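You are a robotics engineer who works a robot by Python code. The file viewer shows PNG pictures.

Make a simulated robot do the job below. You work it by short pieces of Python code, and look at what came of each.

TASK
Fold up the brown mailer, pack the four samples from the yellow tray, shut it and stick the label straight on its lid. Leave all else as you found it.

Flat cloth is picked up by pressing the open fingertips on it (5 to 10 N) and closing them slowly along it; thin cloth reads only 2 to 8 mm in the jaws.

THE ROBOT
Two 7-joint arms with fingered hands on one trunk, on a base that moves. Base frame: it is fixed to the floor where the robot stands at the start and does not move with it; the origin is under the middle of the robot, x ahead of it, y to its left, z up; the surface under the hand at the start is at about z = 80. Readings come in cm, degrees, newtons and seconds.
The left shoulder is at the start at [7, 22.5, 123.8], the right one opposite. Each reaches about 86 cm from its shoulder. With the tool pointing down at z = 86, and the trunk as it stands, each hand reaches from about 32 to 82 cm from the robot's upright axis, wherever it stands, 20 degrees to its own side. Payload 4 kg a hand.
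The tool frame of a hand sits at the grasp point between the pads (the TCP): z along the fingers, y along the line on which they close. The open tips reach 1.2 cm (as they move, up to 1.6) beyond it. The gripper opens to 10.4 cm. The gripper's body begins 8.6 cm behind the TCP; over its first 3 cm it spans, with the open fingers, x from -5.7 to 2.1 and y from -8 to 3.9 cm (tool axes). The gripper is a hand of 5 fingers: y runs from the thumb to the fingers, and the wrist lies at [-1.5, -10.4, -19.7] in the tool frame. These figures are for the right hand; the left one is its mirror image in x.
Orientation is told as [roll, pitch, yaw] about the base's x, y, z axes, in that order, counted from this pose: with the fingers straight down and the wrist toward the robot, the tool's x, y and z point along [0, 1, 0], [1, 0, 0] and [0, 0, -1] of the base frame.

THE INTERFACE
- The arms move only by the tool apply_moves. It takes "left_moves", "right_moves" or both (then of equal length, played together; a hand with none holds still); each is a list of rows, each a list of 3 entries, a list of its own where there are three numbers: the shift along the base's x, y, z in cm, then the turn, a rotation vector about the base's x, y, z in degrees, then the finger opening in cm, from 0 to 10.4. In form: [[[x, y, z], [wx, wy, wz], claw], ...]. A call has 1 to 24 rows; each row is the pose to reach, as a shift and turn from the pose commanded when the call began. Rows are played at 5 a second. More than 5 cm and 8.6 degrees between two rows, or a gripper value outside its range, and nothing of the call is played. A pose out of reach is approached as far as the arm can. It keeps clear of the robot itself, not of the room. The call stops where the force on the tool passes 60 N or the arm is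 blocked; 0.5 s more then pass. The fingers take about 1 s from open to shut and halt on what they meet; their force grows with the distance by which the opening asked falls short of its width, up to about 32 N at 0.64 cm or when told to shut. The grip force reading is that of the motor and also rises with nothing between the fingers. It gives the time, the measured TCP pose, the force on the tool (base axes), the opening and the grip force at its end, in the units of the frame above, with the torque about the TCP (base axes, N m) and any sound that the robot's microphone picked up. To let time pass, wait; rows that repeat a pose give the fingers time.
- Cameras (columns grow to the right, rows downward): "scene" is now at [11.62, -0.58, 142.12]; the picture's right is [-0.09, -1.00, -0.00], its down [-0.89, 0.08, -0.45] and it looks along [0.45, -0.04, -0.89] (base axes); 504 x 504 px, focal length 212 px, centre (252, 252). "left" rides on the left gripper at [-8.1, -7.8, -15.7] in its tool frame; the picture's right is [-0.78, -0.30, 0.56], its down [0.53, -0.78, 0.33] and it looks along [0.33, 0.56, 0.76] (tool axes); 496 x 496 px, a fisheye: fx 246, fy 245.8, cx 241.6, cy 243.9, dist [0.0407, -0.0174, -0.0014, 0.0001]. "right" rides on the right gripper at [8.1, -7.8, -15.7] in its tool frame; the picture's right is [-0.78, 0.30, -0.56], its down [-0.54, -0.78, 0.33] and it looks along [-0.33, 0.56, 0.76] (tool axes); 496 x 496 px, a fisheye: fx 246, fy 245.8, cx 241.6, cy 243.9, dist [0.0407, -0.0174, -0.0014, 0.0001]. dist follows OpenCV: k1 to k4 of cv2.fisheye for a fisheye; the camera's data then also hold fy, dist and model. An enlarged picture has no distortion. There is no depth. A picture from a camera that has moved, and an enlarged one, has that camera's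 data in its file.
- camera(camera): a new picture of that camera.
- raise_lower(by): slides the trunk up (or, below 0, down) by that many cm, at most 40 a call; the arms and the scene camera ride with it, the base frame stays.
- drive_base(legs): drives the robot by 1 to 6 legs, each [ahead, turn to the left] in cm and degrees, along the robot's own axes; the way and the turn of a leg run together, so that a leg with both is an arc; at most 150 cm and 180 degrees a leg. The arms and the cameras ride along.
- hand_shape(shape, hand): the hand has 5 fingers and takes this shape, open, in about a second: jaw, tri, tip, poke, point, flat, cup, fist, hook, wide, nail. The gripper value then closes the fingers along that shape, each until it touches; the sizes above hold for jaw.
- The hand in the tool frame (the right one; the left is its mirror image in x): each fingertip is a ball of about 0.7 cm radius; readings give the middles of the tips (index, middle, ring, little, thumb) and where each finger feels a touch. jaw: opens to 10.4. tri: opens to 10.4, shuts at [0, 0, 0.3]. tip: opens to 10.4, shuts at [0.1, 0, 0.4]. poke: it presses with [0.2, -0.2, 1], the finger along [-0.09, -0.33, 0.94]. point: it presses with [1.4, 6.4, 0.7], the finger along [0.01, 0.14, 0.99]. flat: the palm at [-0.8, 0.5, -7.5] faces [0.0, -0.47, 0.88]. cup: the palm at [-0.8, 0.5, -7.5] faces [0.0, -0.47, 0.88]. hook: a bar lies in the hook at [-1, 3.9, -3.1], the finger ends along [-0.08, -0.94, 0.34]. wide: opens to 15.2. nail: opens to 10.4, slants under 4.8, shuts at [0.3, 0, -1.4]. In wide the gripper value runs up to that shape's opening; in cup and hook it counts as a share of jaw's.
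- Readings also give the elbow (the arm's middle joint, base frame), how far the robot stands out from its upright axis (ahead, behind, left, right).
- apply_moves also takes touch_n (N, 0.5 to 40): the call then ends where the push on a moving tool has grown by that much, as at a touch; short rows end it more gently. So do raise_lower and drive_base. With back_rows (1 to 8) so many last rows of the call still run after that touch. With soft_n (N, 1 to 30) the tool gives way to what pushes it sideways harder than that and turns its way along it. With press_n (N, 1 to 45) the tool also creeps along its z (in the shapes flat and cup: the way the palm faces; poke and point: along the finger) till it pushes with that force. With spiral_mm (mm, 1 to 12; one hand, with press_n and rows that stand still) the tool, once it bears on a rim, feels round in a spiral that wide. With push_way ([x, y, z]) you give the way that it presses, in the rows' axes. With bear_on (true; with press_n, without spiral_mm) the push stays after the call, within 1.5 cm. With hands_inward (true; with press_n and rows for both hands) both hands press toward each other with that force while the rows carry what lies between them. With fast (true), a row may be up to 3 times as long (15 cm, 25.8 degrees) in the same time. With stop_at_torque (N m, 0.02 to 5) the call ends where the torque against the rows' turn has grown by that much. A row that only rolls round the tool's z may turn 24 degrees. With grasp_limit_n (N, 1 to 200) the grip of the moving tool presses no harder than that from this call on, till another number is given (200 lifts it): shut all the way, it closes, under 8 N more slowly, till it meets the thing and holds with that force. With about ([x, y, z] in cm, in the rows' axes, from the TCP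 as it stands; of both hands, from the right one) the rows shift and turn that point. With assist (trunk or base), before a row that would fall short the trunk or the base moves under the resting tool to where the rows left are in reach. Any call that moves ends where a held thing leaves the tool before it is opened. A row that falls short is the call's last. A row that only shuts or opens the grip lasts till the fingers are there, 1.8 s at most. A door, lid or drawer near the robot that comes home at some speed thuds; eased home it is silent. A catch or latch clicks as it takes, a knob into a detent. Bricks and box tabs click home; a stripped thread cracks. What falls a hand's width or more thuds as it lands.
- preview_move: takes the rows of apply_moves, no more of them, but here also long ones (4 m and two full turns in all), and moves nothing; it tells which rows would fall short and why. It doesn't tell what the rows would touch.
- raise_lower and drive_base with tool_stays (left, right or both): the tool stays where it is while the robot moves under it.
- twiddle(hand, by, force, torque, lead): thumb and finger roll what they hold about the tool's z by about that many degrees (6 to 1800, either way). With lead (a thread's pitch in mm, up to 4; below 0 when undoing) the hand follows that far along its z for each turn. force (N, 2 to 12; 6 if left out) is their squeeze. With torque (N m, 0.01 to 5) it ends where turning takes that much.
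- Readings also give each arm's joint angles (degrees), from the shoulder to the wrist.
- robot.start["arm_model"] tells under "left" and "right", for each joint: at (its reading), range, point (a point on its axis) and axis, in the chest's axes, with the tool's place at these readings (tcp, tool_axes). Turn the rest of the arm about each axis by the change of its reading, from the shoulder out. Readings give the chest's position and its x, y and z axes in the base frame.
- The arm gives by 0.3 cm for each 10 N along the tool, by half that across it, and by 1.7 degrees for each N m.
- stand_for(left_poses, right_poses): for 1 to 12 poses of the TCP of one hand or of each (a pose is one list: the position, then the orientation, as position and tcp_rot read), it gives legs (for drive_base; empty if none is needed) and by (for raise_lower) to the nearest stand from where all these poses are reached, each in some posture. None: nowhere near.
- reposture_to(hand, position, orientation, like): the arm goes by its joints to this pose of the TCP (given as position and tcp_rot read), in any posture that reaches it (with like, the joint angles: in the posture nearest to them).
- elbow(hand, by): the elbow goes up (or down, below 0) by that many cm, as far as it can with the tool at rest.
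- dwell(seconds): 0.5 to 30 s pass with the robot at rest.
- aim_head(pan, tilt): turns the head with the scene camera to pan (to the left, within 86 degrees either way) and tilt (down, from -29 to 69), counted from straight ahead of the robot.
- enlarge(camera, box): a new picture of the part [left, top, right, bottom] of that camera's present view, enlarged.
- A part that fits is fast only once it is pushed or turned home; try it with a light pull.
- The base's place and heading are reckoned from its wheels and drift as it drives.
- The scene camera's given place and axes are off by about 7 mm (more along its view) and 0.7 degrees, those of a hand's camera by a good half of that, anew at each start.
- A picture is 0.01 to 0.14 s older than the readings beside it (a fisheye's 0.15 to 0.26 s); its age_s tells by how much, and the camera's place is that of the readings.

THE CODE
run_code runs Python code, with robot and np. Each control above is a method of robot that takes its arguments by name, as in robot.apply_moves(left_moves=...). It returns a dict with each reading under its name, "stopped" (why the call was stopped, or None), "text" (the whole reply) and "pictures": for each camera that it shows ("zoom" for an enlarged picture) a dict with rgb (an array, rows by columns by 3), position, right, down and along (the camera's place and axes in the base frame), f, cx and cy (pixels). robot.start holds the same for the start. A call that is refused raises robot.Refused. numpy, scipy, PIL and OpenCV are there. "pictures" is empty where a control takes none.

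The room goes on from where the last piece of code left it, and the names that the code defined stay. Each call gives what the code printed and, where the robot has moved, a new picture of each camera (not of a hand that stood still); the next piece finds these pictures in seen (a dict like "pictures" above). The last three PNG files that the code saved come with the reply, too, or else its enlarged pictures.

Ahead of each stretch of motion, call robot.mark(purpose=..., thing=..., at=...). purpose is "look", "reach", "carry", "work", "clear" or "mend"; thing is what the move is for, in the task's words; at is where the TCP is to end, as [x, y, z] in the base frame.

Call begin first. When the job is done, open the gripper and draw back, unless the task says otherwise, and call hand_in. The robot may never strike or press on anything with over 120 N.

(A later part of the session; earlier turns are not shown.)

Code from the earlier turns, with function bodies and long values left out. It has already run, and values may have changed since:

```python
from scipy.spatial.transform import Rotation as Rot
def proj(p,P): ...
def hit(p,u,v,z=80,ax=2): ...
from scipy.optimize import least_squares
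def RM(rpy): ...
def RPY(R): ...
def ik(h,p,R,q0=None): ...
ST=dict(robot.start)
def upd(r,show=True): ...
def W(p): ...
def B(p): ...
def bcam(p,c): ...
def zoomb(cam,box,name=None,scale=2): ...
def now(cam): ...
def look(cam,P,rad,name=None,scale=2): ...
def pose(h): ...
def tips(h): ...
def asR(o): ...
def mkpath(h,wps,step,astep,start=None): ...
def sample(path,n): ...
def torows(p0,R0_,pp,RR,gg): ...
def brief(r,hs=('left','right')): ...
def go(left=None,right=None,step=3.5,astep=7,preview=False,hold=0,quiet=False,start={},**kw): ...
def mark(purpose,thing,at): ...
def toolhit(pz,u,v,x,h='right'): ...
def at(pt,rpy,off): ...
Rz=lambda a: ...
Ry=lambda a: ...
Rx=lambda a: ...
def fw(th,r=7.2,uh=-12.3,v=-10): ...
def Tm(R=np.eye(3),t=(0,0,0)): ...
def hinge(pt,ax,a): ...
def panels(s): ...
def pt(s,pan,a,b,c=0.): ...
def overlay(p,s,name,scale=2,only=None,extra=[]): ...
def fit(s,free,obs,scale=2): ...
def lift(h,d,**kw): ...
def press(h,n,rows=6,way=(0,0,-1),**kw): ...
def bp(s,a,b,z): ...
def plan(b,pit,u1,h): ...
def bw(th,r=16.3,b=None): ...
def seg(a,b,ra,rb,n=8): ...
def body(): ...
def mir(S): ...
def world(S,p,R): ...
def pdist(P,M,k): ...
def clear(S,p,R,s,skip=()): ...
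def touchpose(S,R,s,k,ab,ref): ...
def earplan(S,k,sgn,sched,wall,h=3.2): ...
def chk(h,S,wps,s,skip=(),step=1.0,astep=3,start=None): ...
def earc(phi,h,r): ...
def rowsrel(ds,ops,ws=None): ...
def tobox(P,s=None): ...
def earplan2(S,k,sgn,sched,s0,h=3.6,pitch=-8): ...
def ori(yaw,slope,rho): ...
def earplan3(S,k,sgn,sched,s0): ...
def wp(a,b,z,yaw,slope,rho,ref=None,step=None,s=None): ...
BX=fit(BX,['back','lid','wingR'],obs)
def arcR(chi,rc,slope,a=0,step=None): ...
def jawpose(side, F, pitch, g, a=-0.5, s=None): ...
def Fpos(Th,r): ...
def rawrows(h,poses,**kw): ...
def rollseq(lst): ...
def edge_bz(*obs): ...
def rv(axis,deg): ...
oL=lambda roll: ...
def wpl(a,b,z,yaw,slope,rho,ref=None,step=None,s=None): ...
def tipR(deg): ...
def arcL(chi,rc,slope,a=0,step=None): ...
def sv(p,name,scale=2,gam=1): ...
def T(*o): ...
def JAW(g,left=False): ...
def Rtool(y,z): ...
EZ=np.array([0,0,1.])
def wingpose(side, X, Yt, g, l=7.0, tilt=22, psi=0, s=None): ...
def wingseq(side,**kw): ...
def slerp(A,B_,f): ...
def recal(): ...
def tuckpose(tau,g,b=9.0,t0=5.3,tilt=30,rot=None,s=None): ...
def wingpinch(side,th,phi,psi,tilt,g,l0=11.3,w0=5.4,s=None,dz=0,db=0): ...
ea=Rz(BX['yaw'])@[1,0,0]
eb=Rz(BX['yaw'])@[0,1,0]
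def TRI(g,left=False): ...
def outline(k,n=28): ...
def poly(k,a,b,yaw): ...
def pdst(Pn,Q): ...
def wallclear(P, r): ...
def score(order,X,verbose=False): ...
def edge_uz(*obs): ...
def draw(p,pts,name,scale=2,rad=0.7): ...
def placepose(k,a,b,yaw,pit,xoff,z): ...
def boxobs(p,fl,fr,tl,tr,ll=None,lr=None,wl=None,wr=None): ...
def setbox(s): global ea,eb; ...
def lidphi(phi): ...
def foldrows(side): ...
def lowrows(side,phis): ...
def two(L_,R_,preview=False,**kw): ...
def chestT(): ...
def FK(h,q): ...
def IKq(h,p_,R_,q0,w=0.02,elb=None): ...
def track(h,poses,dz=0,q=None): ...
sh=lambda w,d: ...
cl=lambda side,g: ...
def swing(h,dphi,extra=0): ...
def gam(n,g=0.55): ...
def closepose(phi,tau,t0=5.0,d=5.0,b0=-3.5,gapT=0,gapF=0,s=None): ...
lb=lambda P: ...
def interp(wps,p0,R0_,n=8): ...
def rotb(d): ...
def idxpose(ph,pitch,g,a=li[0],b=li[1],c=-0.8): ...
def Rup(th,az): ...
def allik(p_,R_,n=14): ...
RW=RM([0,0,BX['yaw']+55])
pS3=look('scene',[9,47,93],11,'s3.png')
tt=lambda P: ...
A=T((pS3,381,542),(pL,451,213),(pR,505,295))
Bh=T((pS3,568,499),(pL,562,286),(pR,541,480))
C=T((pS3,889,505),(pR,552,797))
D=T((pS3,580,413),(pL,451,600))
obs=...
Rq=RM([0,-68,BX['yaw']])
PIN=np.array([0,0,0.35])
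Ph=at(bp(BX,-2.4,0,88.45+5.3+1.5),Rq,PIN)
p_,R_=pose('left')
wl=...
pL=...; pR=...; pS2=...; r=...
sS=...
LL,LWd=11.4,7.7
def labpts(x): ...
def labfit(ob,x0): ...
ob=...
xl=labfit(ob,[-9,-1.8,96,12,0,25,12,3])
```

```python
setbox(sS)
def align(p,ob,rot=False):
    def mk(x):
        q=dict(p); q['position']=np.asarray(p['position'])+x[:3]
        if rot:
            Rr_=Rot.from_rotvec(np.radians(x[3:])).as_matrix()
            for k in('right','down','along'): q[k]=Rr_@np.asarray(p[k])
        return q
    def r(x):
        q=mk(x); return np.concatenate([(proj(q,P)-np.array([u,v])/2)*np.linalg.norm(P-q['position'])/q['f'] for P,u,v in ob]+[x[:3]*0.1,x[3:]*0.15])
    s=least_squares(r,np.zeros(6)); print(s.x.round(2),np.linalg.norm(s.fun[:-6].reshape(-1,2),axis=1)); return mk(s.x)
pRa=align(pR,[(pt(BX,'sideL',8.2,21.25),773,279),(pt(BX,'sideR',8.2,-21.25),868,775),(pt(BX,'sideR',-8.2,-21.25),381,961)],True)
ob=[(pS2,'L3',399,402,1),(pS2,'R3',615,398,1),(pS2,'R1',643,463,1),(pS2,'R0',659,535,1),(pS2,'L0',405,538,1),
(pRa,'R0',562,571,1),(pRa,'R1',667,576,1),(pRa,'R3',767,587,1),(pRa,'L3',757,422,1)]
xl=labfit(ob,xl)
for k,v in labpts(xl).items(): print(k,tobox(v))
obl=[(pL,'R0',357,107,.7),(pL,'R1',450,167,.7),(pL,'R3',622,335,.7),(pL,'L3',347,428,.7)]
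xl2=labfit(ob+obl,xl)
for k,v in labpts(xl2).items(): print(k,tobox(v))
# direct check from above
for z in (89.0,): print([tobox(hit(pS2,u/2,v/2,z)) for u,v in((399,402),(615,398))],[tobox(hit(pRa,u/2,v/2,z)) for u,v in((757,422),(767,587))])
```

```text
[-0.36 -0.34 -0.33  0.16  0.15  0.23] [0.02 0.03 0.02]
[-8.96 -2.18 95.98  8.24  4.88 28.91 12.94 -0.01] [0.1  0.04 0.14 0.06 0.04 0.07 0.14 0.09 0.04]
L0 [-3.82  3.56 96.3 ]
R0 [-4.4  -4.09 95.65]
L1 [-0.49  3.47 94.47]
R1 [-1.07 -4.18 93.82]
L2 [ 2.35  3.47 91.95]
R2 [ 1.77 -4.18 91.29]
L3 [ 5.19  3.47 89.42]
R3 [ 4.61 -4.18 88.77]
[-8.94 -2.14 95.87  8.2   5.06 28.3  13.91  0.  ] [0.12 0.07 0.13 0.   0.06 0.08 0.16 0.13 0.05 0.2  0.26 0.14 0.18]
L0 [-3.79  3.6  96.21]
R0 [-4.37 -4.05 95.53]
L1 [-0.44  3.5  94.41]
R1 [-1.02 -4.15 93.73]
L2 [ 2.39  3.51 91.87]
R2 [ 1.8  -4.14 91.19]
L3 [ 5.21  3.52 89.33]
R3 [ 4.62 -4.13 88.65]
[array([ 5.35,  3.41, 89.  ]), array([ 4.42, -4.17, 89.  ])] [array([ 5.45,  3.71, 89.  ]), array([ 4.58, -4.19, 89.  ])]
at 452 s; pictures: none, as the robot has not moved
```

```python
o=labpts(xl); FE=(o['L3']+o['R3'])/2
Cr=Rz(BX['yaw'])@(Rz(xl[3])@Rx(xl[4])).T
p_,R_=pose('left'); tgt=bp(BX,5.7,0,89.1)
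Pn=tgt+Cr@(p_-FE); Rn=Cr@R_; print(tobox(Pn),RPY(Rn))
mark('carry','label',Pn)
r=rawrows('left',[((p_+Pn)/2+EZ*0.15,slerp(R_,Rn,0.5),0),(Pn,Rn,0)]); brief(r,['left']); print(ST['left_fingertips'])
pS2=look('scene',bp(BX,0,0,90),17,'s.png'); pR=look('right',bp(BX,0,0,90),13,'r.png'); pL=look('left',bp(BX,2,0,90),9,'l.png')
```

```text
[-1.81  0.36 95.47] [-12.32 -67.49  27.97]
t 453.2 stopped: None
  left [-7.   -1.09 95.21] [-12.  -67.4  27.4] F [ 0.05 -0.19 -0.2 ] T [-0.    0.01  0.  ] w 0.0 gf 7.2 q [  6.  16. -75.  96.  86.  93. -78.]
  | left_touch: [[-0.95, -0.17, 0.29], [0.94, 0.15, 0.34], -, -, [-0.03, -0.03, 0.29]]
  | left joints allow a turn about the tool's z of: [110.0, -80.0]
[[-0.88, 0.41, 0.41], [0.79, 0.63, 0.39], [2.56, -0.48, -6.62], [3.59, -0.53, -7.01], [-0.01, -0.6, 0.18]]
at 453 s; pictures: scene, left, s.png, r.png, l.png
```

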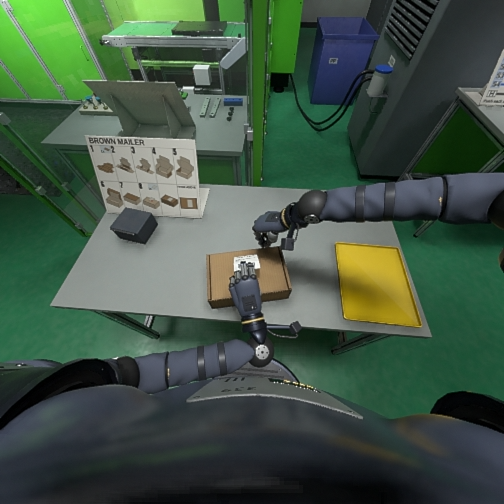

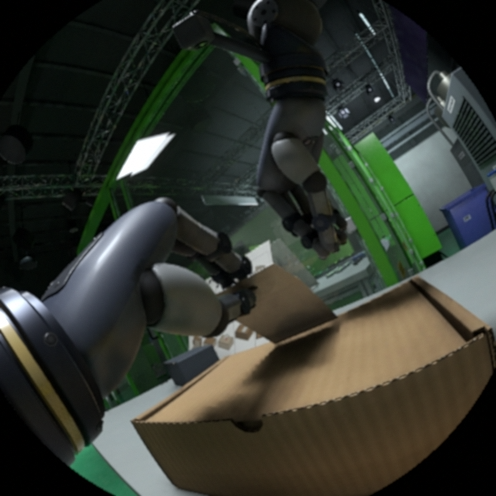

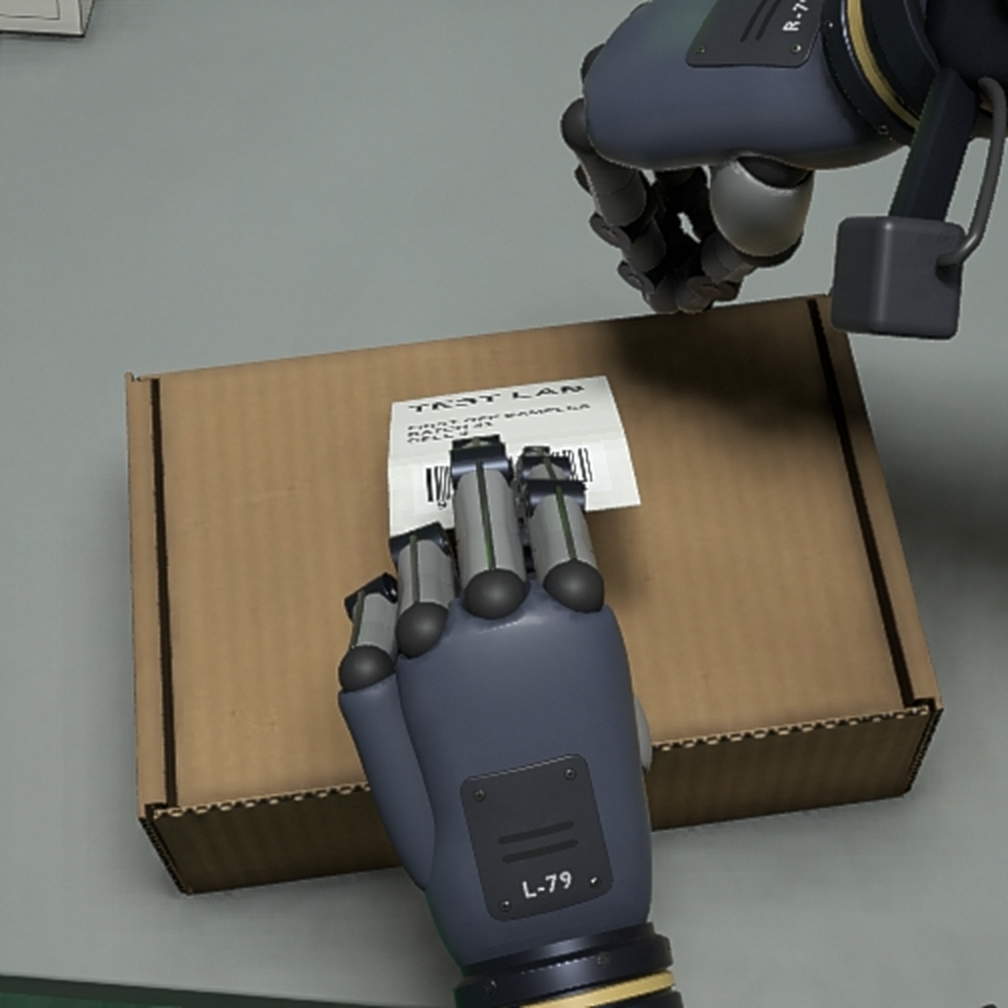

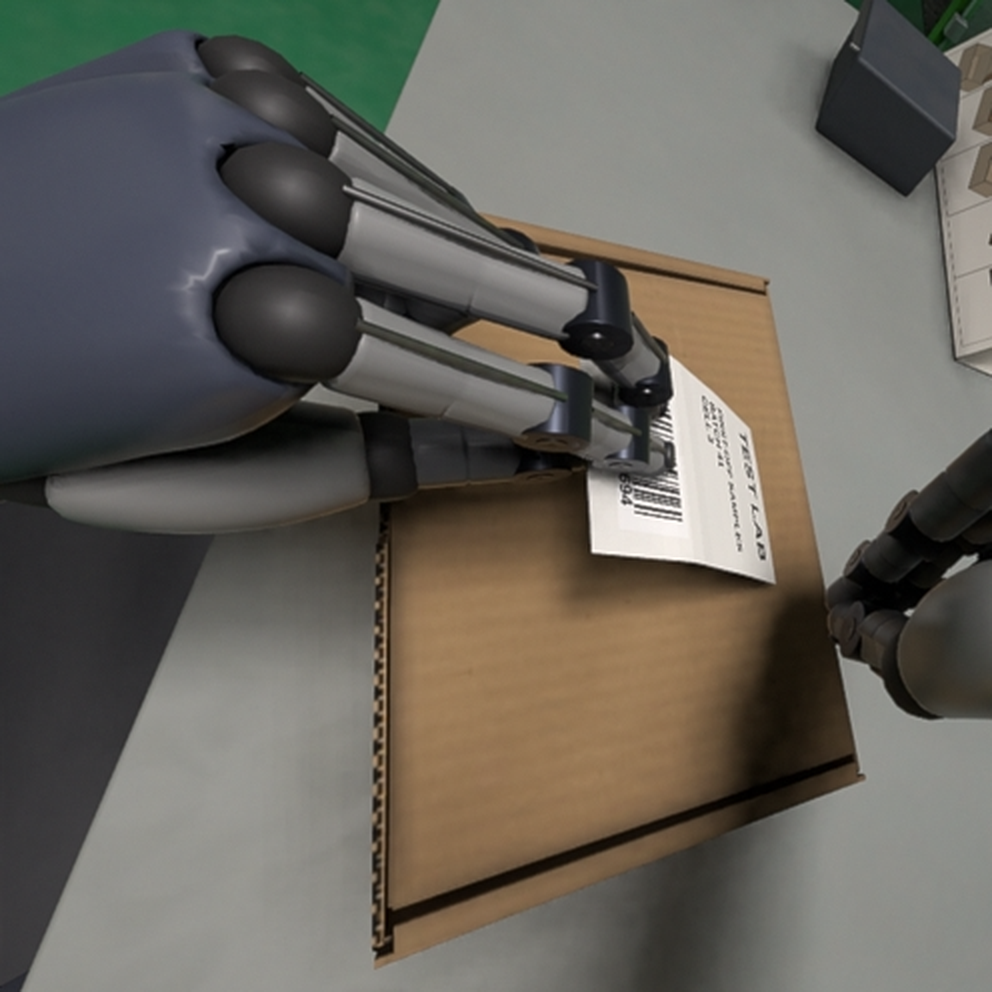

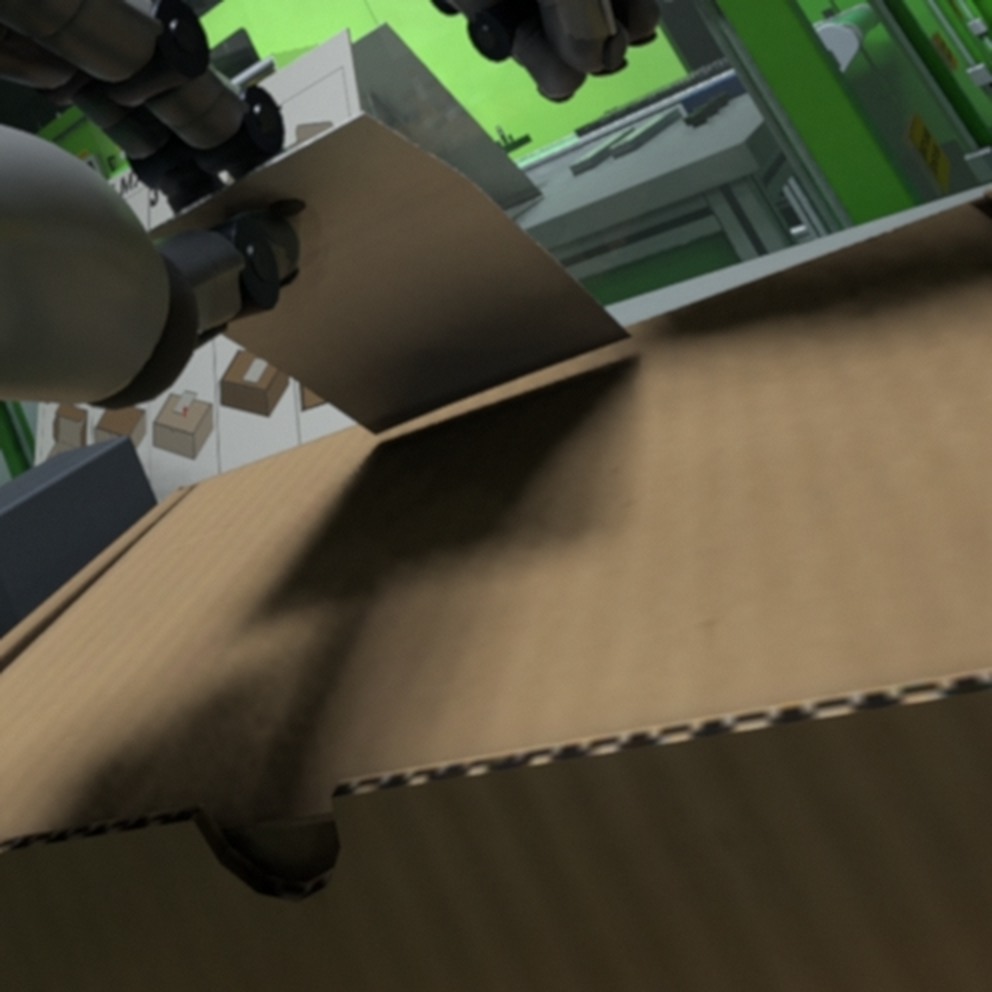

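```python
pRa=align(pR,[(pt(BX,'sideL',8.2,21.25),767,282),(pt(BX,'sideR',8.2,-21.25),863,778),(pt(BX,'sideR',-8.2,-21.25),377,965)],True)
ob=[(pS2,'L3',392,402,1),(pS2,'R3',606,376,1),(pS2,'R1',627,434,1),(pS2,'R0',640,505,1),(pS2,'L0',391,535,.5),
(pRa,'R0',590,554,1),(pRa,'R1',692,561,1),(pRa,'R3',775,584,1),(pRa,'L3',751,427,1)]
xl=labfit(ob,xl)
for k,v in labpts(xl).items(): print(k,tobox(v))
obl=[(pL,'R0',363,114,.7),(pL,'R1',462,174,.7),(pL,'R3',631,338,.7),(pL,'L3',377,435,.7)]
xl2=labfit(ob+obl,xl); print(BX['yaw'],tobox(pose('left')[0]))
```

```text
[-0.29 -0.22 -0.25  0.13  0.15  0.21] [0.01 0.02 0.02]
[-8.51 -1.65 96.04 11.27 -1.21 26.94 16.78 -0.  ] [0.04 0.05 0.12 0.09 0.04 0.09 0.14 0.05 0.03]
L0 [-3.46  4.   95.95]
R0 [-3.64 -3.7  96.12]
L1 [-0.08  3.89 94.23]
R1 [-0.25 -3.81 94.4 ]
L2 [ 2.67  3.77 91.61]
R2 [ 2.49 -3.93 91.77]
L3 [ 5.41  3.65 88.98]
R3 [ 5.24 -4.05 89.14]
[-8.31 -1.56 95.56 11.13 -1.29 27.17 16.41 -0.  ] [0.07 0.11 0.2  0.09 0.06 0.17 0.17 0.09 0.17 0.03 0.04 0.12 0.22]
12.59 [-1.96  0.38 95.21]
at 453 s; pictures: none, as the robot has not moved
```

```python
xm=(xl+xl2)/2
Cr=Rz(BX['yaw'])@(Rz(xm[3])@Rx(xm[4])).T
p_,R_=pose('left'); o=labpts(xl); FE=(o['L3']+o['R3'])/2
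pin=p_+R_@PIN; rel=Cr@(pin-FE); Rn=Cr@R_; db=rel@eb; print(rel@ea,db,rel[2])
ZL=88.45
Lr=[(at(bp(BX,a,db,ZL+h),Rn,PIN),Rn,0) for a,h in ((-1.3,6.55),(-1.3,6.05),(-1.62,5.55),(-1.98,5.0),(-2.28,4.4),(-2.55,3.8),(-2.75,3.25))]
print(clear(TRI(0,True),Lr[-1][0],Rn,BX))
pr,Rr0=pose('right'); PA=bp(BX,3.8,-0.3,93.0)
Rr_=[(pr+(PA-pr)*np.array([f,f,f**2]),RW,0) for f in (0.1,0.25,0.42,0.6,0.76,0.9,1.0)]
r=two(Lr,Rr_,preview=True)
if 'every row' in r['text']:
    mark('carry','label',Lr[-1][0])
    r=two(Lr,Rr_,touch_n=4); brief(r)
    pS2=look('scene',bp(BX,0,0,89),17,'s.png'); pR=look('right',bp(BX,0,0,89),12,'r.png'); pL=look('left',bp(BX,2,0,89),9,'l.png')
```

```text
-6.967242278322009 0.28921963641059306 6.023320654004511
{'front': 1.4, 'lid': 1.9, 'tuck': 1.9, 'table': 4.9}
every row is in reach
left fingertips at the last pose, as now bent (base frame): [[35.1, -5.5, 92.2], [35.1, -3.8, 92.3], [28.1, -2.4, 93.8], [27.6, -1.2, 93.8], [34.5, -4.7, 91.3]]
right fingertips at the last pose, as now bent (base frame): [[41.6, -4.8, 92.6], [42.4, -5.8, 92.8], [43.7, -6.8, 93.1], [45.2, -7.6, 94.3], [41.4, -5.7, 93.0]]
t 456.4 stopped: None
  left [-7.93 -1.48 91.8 ] [ -8.6 -67.6  26.1] F [-0.17 -0.15 -0.9 ] T [0.05 0.01 0.03] w 0.0 gf 6.9 q [  4.  13. -75.  88.  84.  96. -74.]
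  right [-1.15 -0.45 92.93] [-0.1  0.1 67.2] F [-0.55 -0.66 -0.1 ] T [0.06 0.01 0.03] w 0.03 gf 20.7 q [  81.   19. -112.   96.   61.  -32.   26.]
  | left_touch: [[-0.84, -0.11, 0.15], [0.97, 0.01, 0.33], -, -, [-0.11, -0.06, 0.3]]
  | left joints allow a turn about the tool's z of: [120.0, -70.0]
  | right joints allow a turn about the tool's z of: [170.0, 0.0]
at 456 s; pictures: scene, right, left, s.png, r.png, l.png
```

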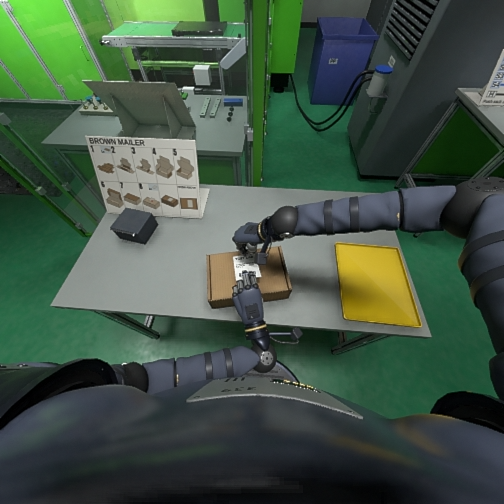

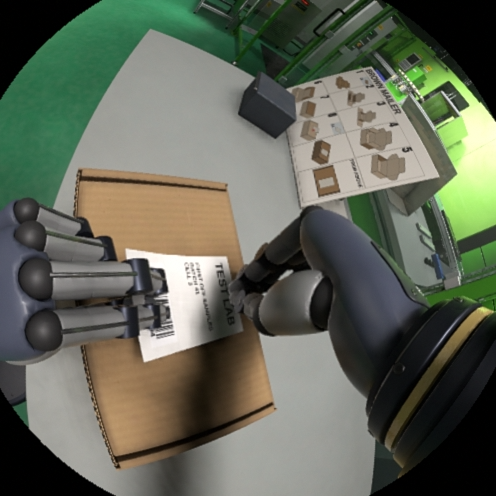

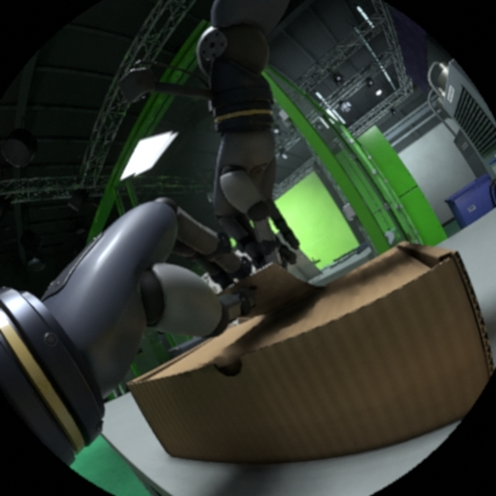

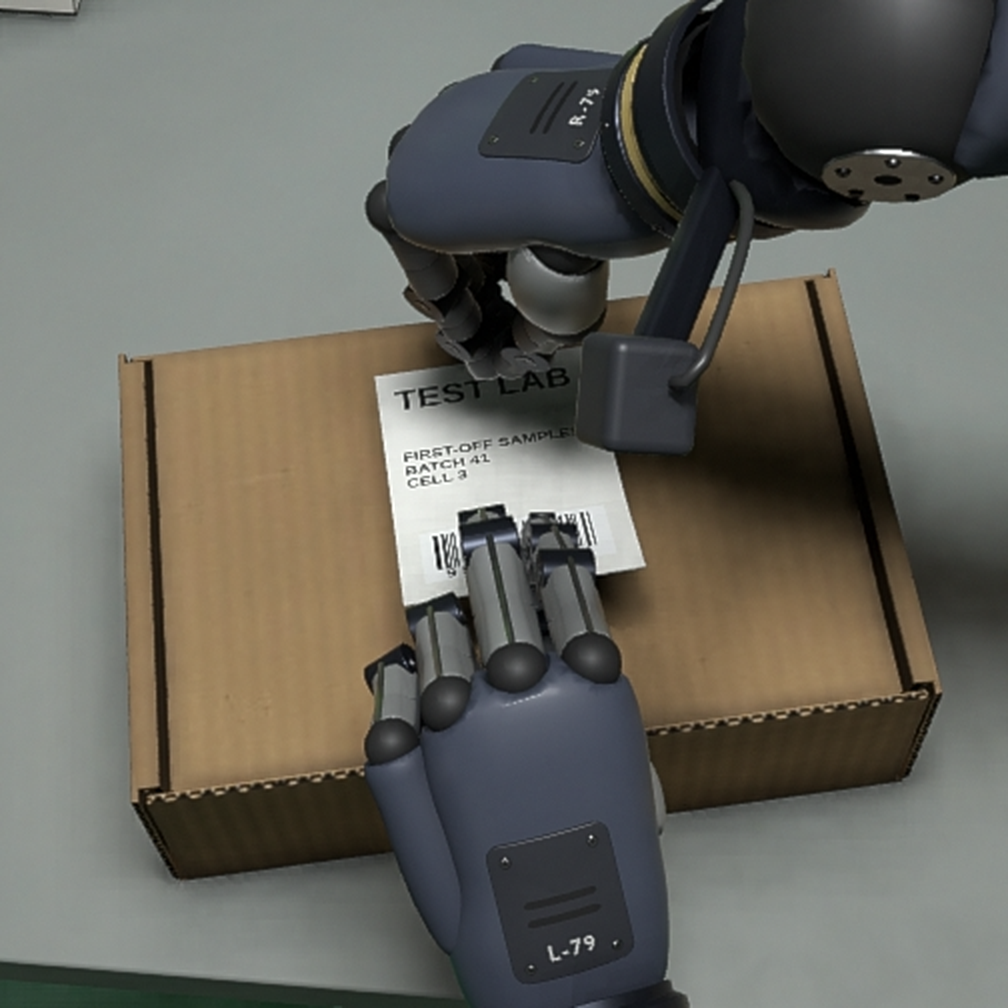

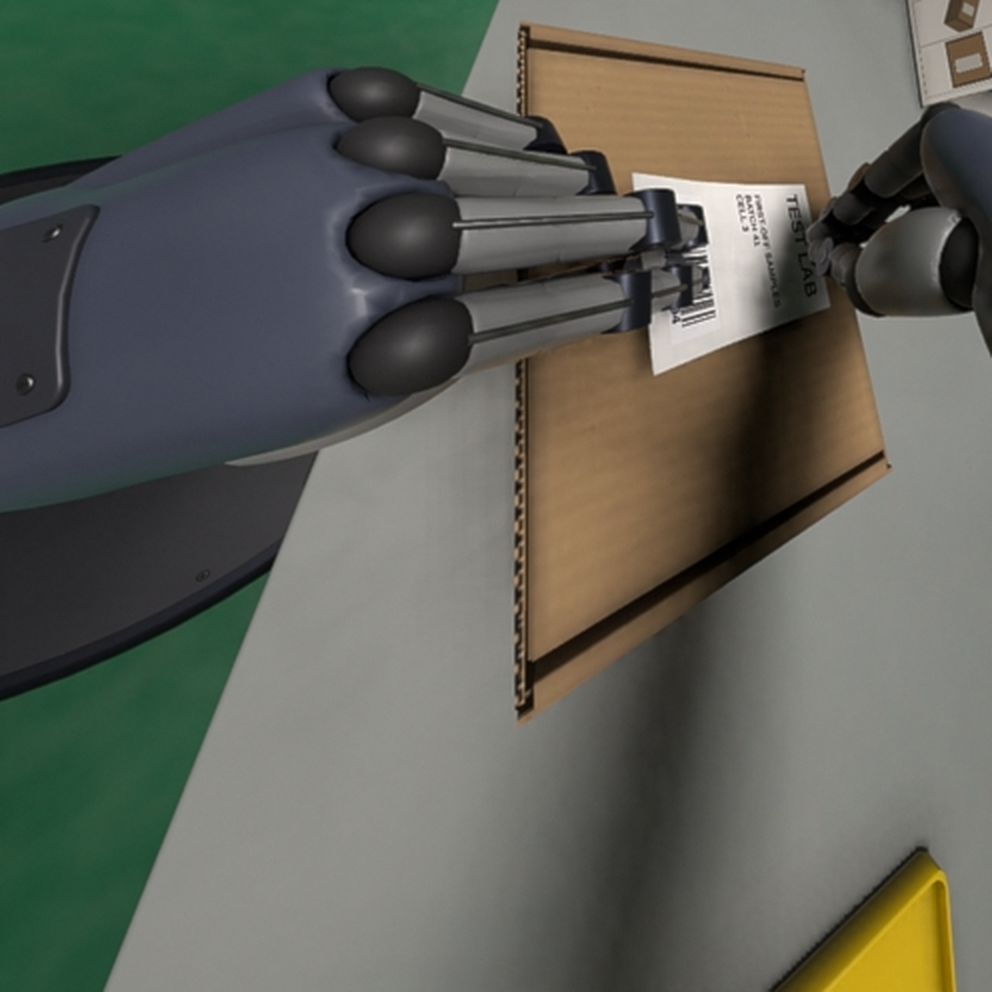

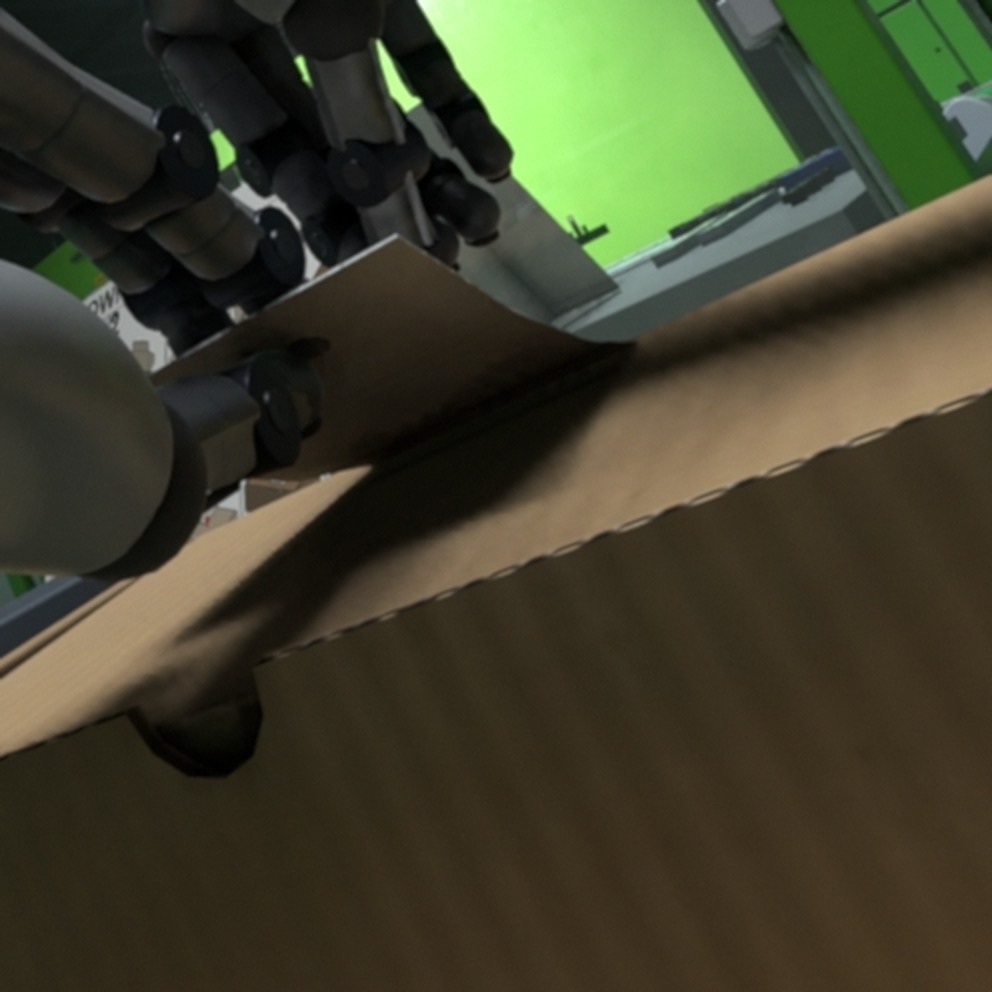

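```python
sS=fit(BX,['x','y','yaw'],[(pS2,'sideL',8.2,21.25,122,356),(pS2,'sideL',-8.2,21.25,134,792),(pS2,'floor',-8.2,12.85,177,878),(pS2,'floor',-8.2,-12.85,903,780),(pS2,'sideR',-8.2,-21.25,940,682),(pS2,'sideR',8.2,-21.25,832,271)])
pRa=align(pR,[(pt(BX,'sideL',8.2,21.25),804,70),(pt(BX,'sideR',8.2,-21.25),890,468),(pt(BX,'sideR',-8.2,-21.25),520,722),(pt(BX,'sideL',-8.2,21.25),523,25)],True)
ob=[(pS2,'L3',375,377,1),(pS2,'R0',645,567,1),(pRa,'L0',633,173,1),(pRa,'R0',654,375,1),(pRa,'L3',804,185,1),(pRa,'R3',830,307,1),(pL,'R0',396,235,.7),(pL,'R3',637,344,.5)]
x0=xl.copy(); x0[:3]=bp(BX,-4.6,0,92.7); x0[5:]=[28,-5,-15]
xl=labfit(ob,x0)
for k,v in labpts(xl).items(): print(k,tobox(v))
print([tobox(hit(pRa,u/2,v/2,88.5)) for u,v in((804,185),(830,307))], BX['yaw'])
```

```text
{'x': -5.0, 'y': -1.05, 'yaw': 12.42} res cm [0.08 0.14 0.13 0.11 0.25 0.06]
[-0.15 -0.23  0.01  0.02  0.37  0.23] [0.06 0.05 0.04 0.07]
[-9.37 -1.98 92.28 13.74 -0.5  19.73 -0.    0.  ] [0.09 0.04 0.04 0.02 0.09 0.02 0.14 0.09]
L0 [-4.54  3.88 92.25]
R0 [-4.39 -3.82 92.31]
L1 [-0.97  3.94 90.96]
R1 [-0.81 -3.76 91.03]
L2 [ 2.61  4.   89.68]
R2 [ 2.77 -3.7  89.75]
L3 [ 6.19  4.06 88.4 ]
R3 [ 6.34 -3.64 88.47]
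[array([ 6.23,  4.04, 88.5 ]), array([ 6.34, -3.63, 88.5 ])] 12.59
at 456 s; pictures: none, as the robot has not moved
```

```python
p_,R_=Lr[-1][0],Lr[-1][1]
zs=(92.2,91.4,90.7,90.1,89.6,89.2,88.85)
Rr_=[(bp(BX,3.8+0.25*min(1,(i+1)/2),-0.1,z),RW,0) for i,z in enumerate(zs)]
Lr2=[(p_+(ea*0.15-EZ*0.4)*f,R_,0) for f in (0.1,0.3,0.6,0.85,1,1,1)]
mark('work','label (press it on)',Rr_[-1][0])
r=two(Lr2,Rr_,touch_n=6); brief(r); print(tips('right'))
pS2=look('scene',bp(BX,0,0,89),17,'s.png'); pR=look('right',bp(BX,0,0,89),12,'r.png'); pL=look('left',bp(BX,2,0,89),9,'l.png')
```

```text
t 458.7 stopped: stopped in row 7 (right hand): the force on the tool changed by as much as was asked; the commanded pose now lies on the row's line, as far along as the tool got
  left [-7.94 -1.49 91.61] [ -8.6 -67.6  25.6] F [-0.1   0.39 -0.8 ] T [0. 0. 0.] w 0.0 gf 6.9 q [  4.  13. -75.  87.  84.  95. -73.]
  right [-1.03 -0.33 89.91] [-0.1  0.1 67.2] F [-0.21 -0.78  0.  ] T [-0.02 -0.01 -0.01] w 0.03 gf 20.3 q [  77.   18. -112.   92.   59.  -30.   24.]
  | left_touch: [[-0.89, -0.08, 0.29], [0.99, 0.1, 0.29], -, -, [-0.2, -0.17, 0.29]]
  | left joints allow a turn about the tool's z of: [120.0, -70.0]
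  | right joints allow a turn about the tool's z of: [160.0, 0.0]
  | stopped in row 7 (right hand): the force on the tool changed by as much as was asked; the commanded pose now lies on the row's line, as far along as the tool got
[[-0.99  0.28 89.56]
 [ 0.06 -0.55 89.63]
 [ 1.63 -1.08 89.89]
 [ 3.15 -1.38 91.09]
 [-0.91 -0.63 89.84]]
at 459 s; pictures: scene, right, left, s.png, r.png, l.png
```

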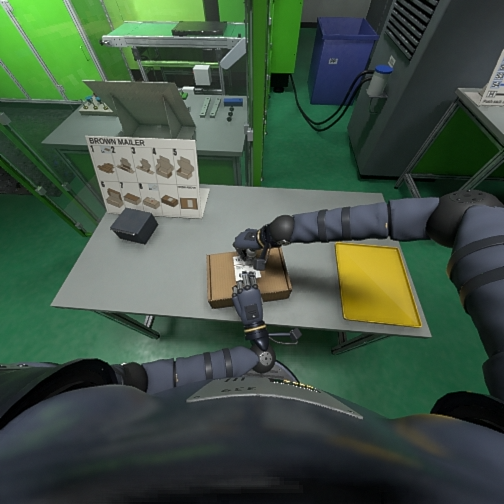

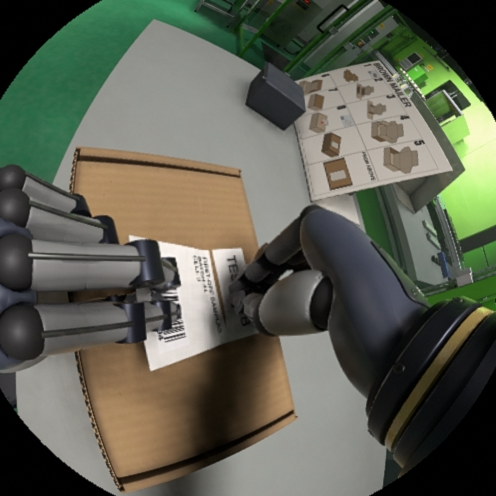

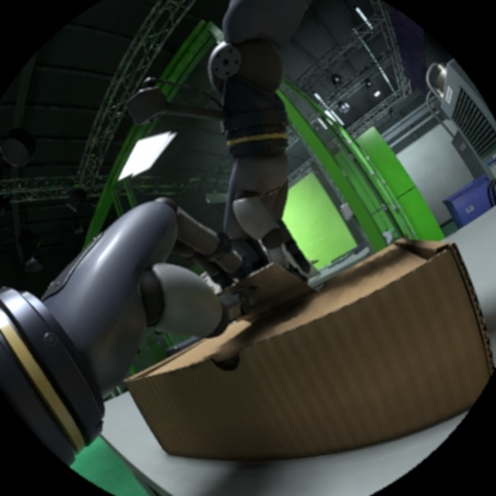

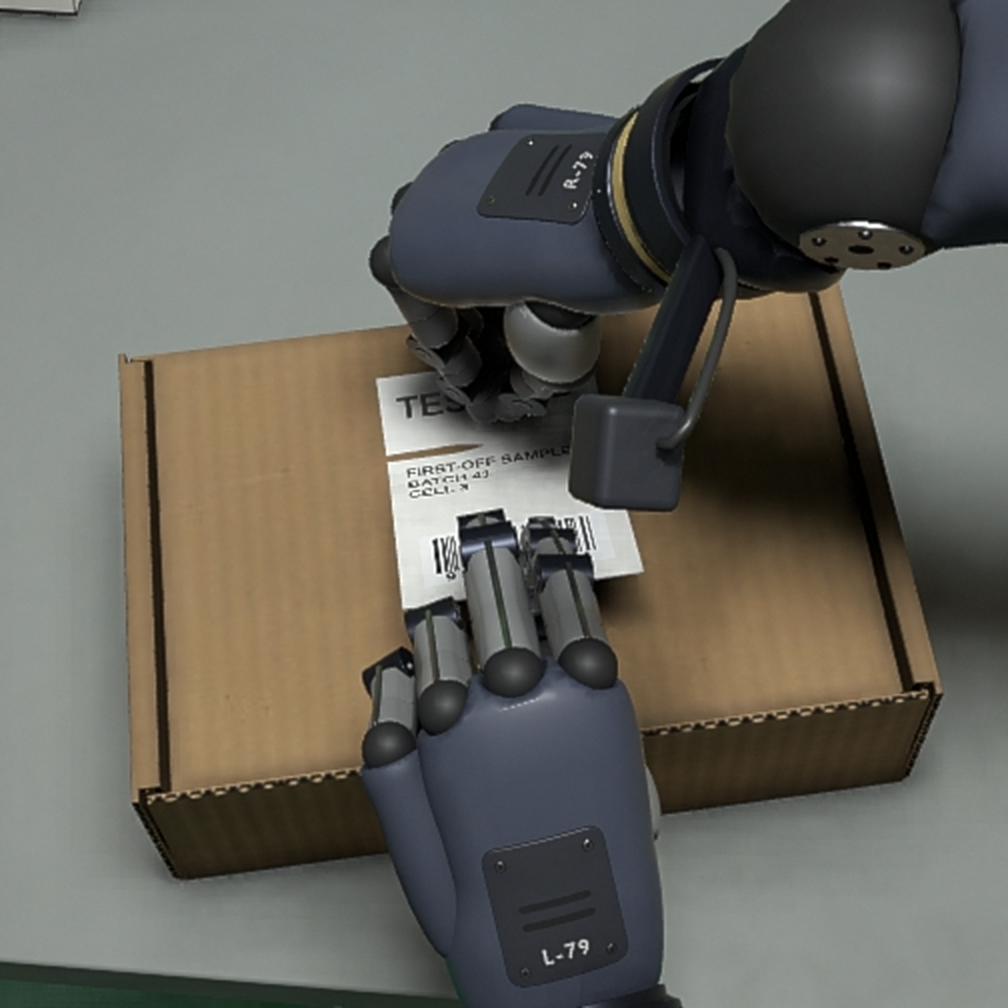

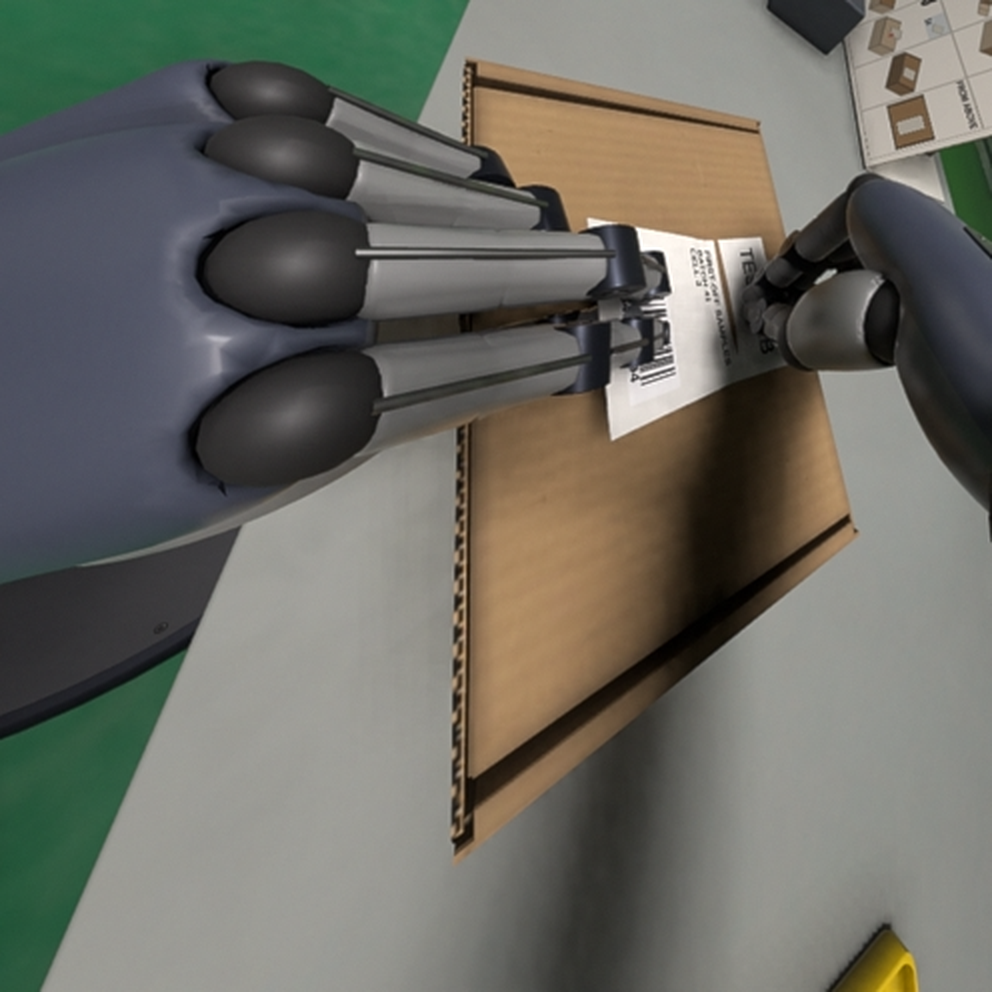

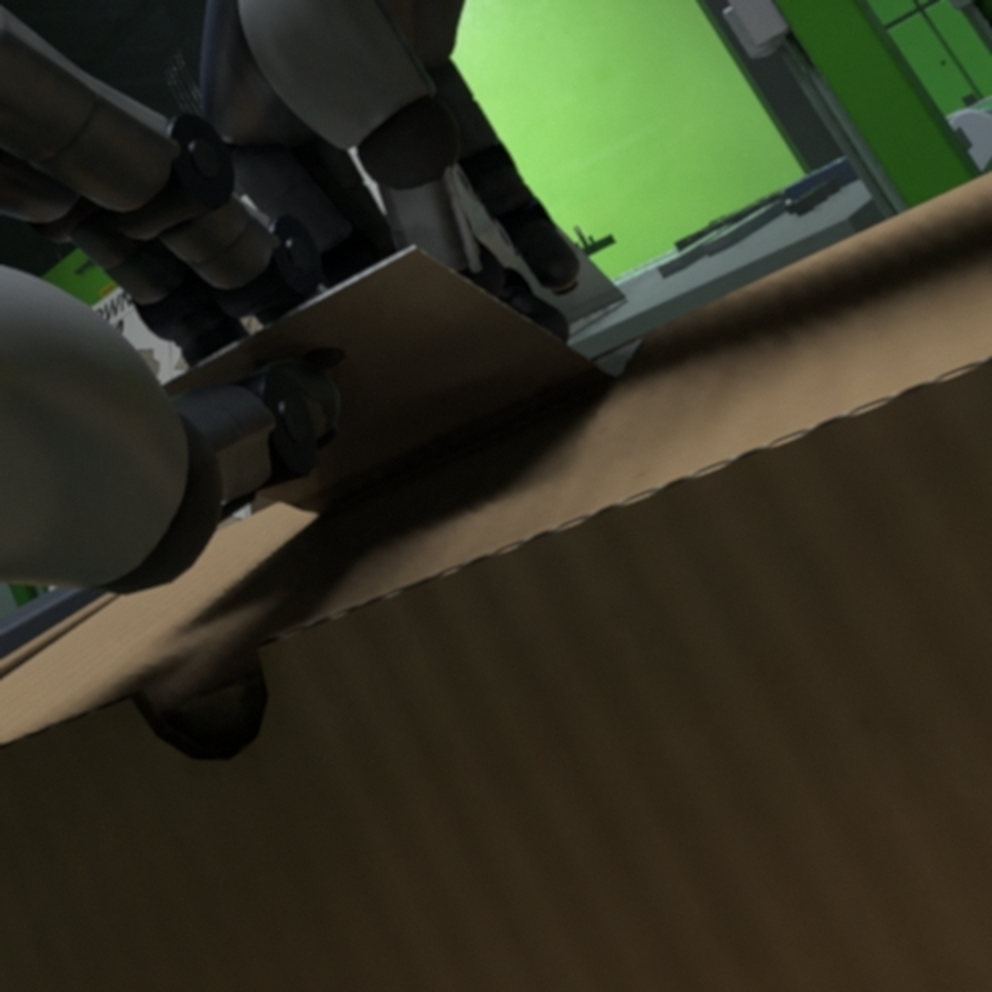

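```python
mark('work','label (press it on)',bp(BX,4.05,-0.1,89.4))
r=press('right',7,rows=5); print(tips('right'))
p_,R_=pose('left')
rows=[(p_+EZ*0.15,R_,0.7),(p_+EZ*0.3-ea*0.3,R_,1.5),(p_+EZ*0.35-ea*1.3,R_,1.7),(p_+EZ*0.35-ea*2.5,R_,1.7),(p_+EZ*0.6-ea*4,R_,2.0),(p_+EZ*1.5-ea*6+eb*0.5,R_,2.4)]
for x in rows[:4]: print(clear(TRI(x[2],True),x[0],R_,BX))
rp=robot.preview_move(left_moves=torows(p_,R_,np.array([x[0] for x in rows]),np.array([x[1] for x in rows]),[x[2] for x in rows])); print(rp['text'])
if 'every row' in rp['text']:
    mark('clear','label',rows[-1][0])
    r=rawrows('left',rows); brief(r)
pS2=look('scene',bp(BX,0,0,89),17,'s.png'); pR=look('right',bp(BX,0,0,89),12,'r.png'); pL=look('left',bp(BX,0,0,89),9,'l.png')
```

```text
t 459.9 stopped: None
  right [-1.09 -0.18 89.67] [-0.2 -0.2 67.2] F [-0.66 -1.    6.9 ] T [0.07 0.03 0.01] w 0.03 gf 19.9 q [  77.   18. -112.   92.   59.  -29.   24.]
  | left_mean force: [0.58, 0.37, -0.35]
  | left_touch: [[-0.9, -0.09, 0.29], [1.02, 0.09, 0.26], -, -, [-0.13, -0.09, 0.37]]
  | right_mean force: [-0.44, -0.63, 6.38]
  | right_still pressing with: 7
  | right joints allow a turn about the tool's z of: [160.0, 0.0]
[[-1.08  0.38 89.27]
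 [-0.   -0.4  89.39]
 [ 1.57 -0.93 89.66]
 [ 3.09 -1.24 90.86]
 [-0.97 -0.48 89.6 ]]
{'front': 1.2, 'lid': 1.7, 'tuck': 1.7, 'table': 4.8}
{'front': 1.2, 'lid': 1.4, 'tuck': 1.6, 'table': 5.0}
{'front': 1.2, 'lid': 1.4, 'tuck': 1.6, 'table': 5.0}
{'front': 1.2, 'lid': 1.4, 'tuck': 1.6, 'table': 5.0}
every row is in reach
left fingertips at the last pose, as now bent (base frame): [[29.2, -4.7, 93.3], [29.1, -2.9, 93.4], [22.2, -1.5, 94.9], [21.7, -0.4, 94.9], [28.6, -3.9, 92.4]]
t 461.7 stopped: None
  left [-14.15  -2.23  92.98] [ -8.6 -67.7  25.5] F [-0.3  -0.81  0.  ] T [-0.01  0.02 -0.01] w 3.05 gf 0.1 q [ -2.  14. -78.  92.  78.  99. -77.]
  right [-1.16 -0.21 89.67] [ 0.  -0.2 67.3] F [-2.38 -0.01  7.4 ] T [0.07 0.05 0.06] w 0.03 gf 20.1 q [  77.   18. -112.   92.   59.  -29.   24.]
  | left_touch: [-, -, -, -, [-0.13, -1.74, 0.24]]
  | right_still pressing with: 7
  | left joints allow a turn about the tool's z of: [90.0, -80.0]
at 462 s; pictures: scene, left, s.png, r.png, l.png
```

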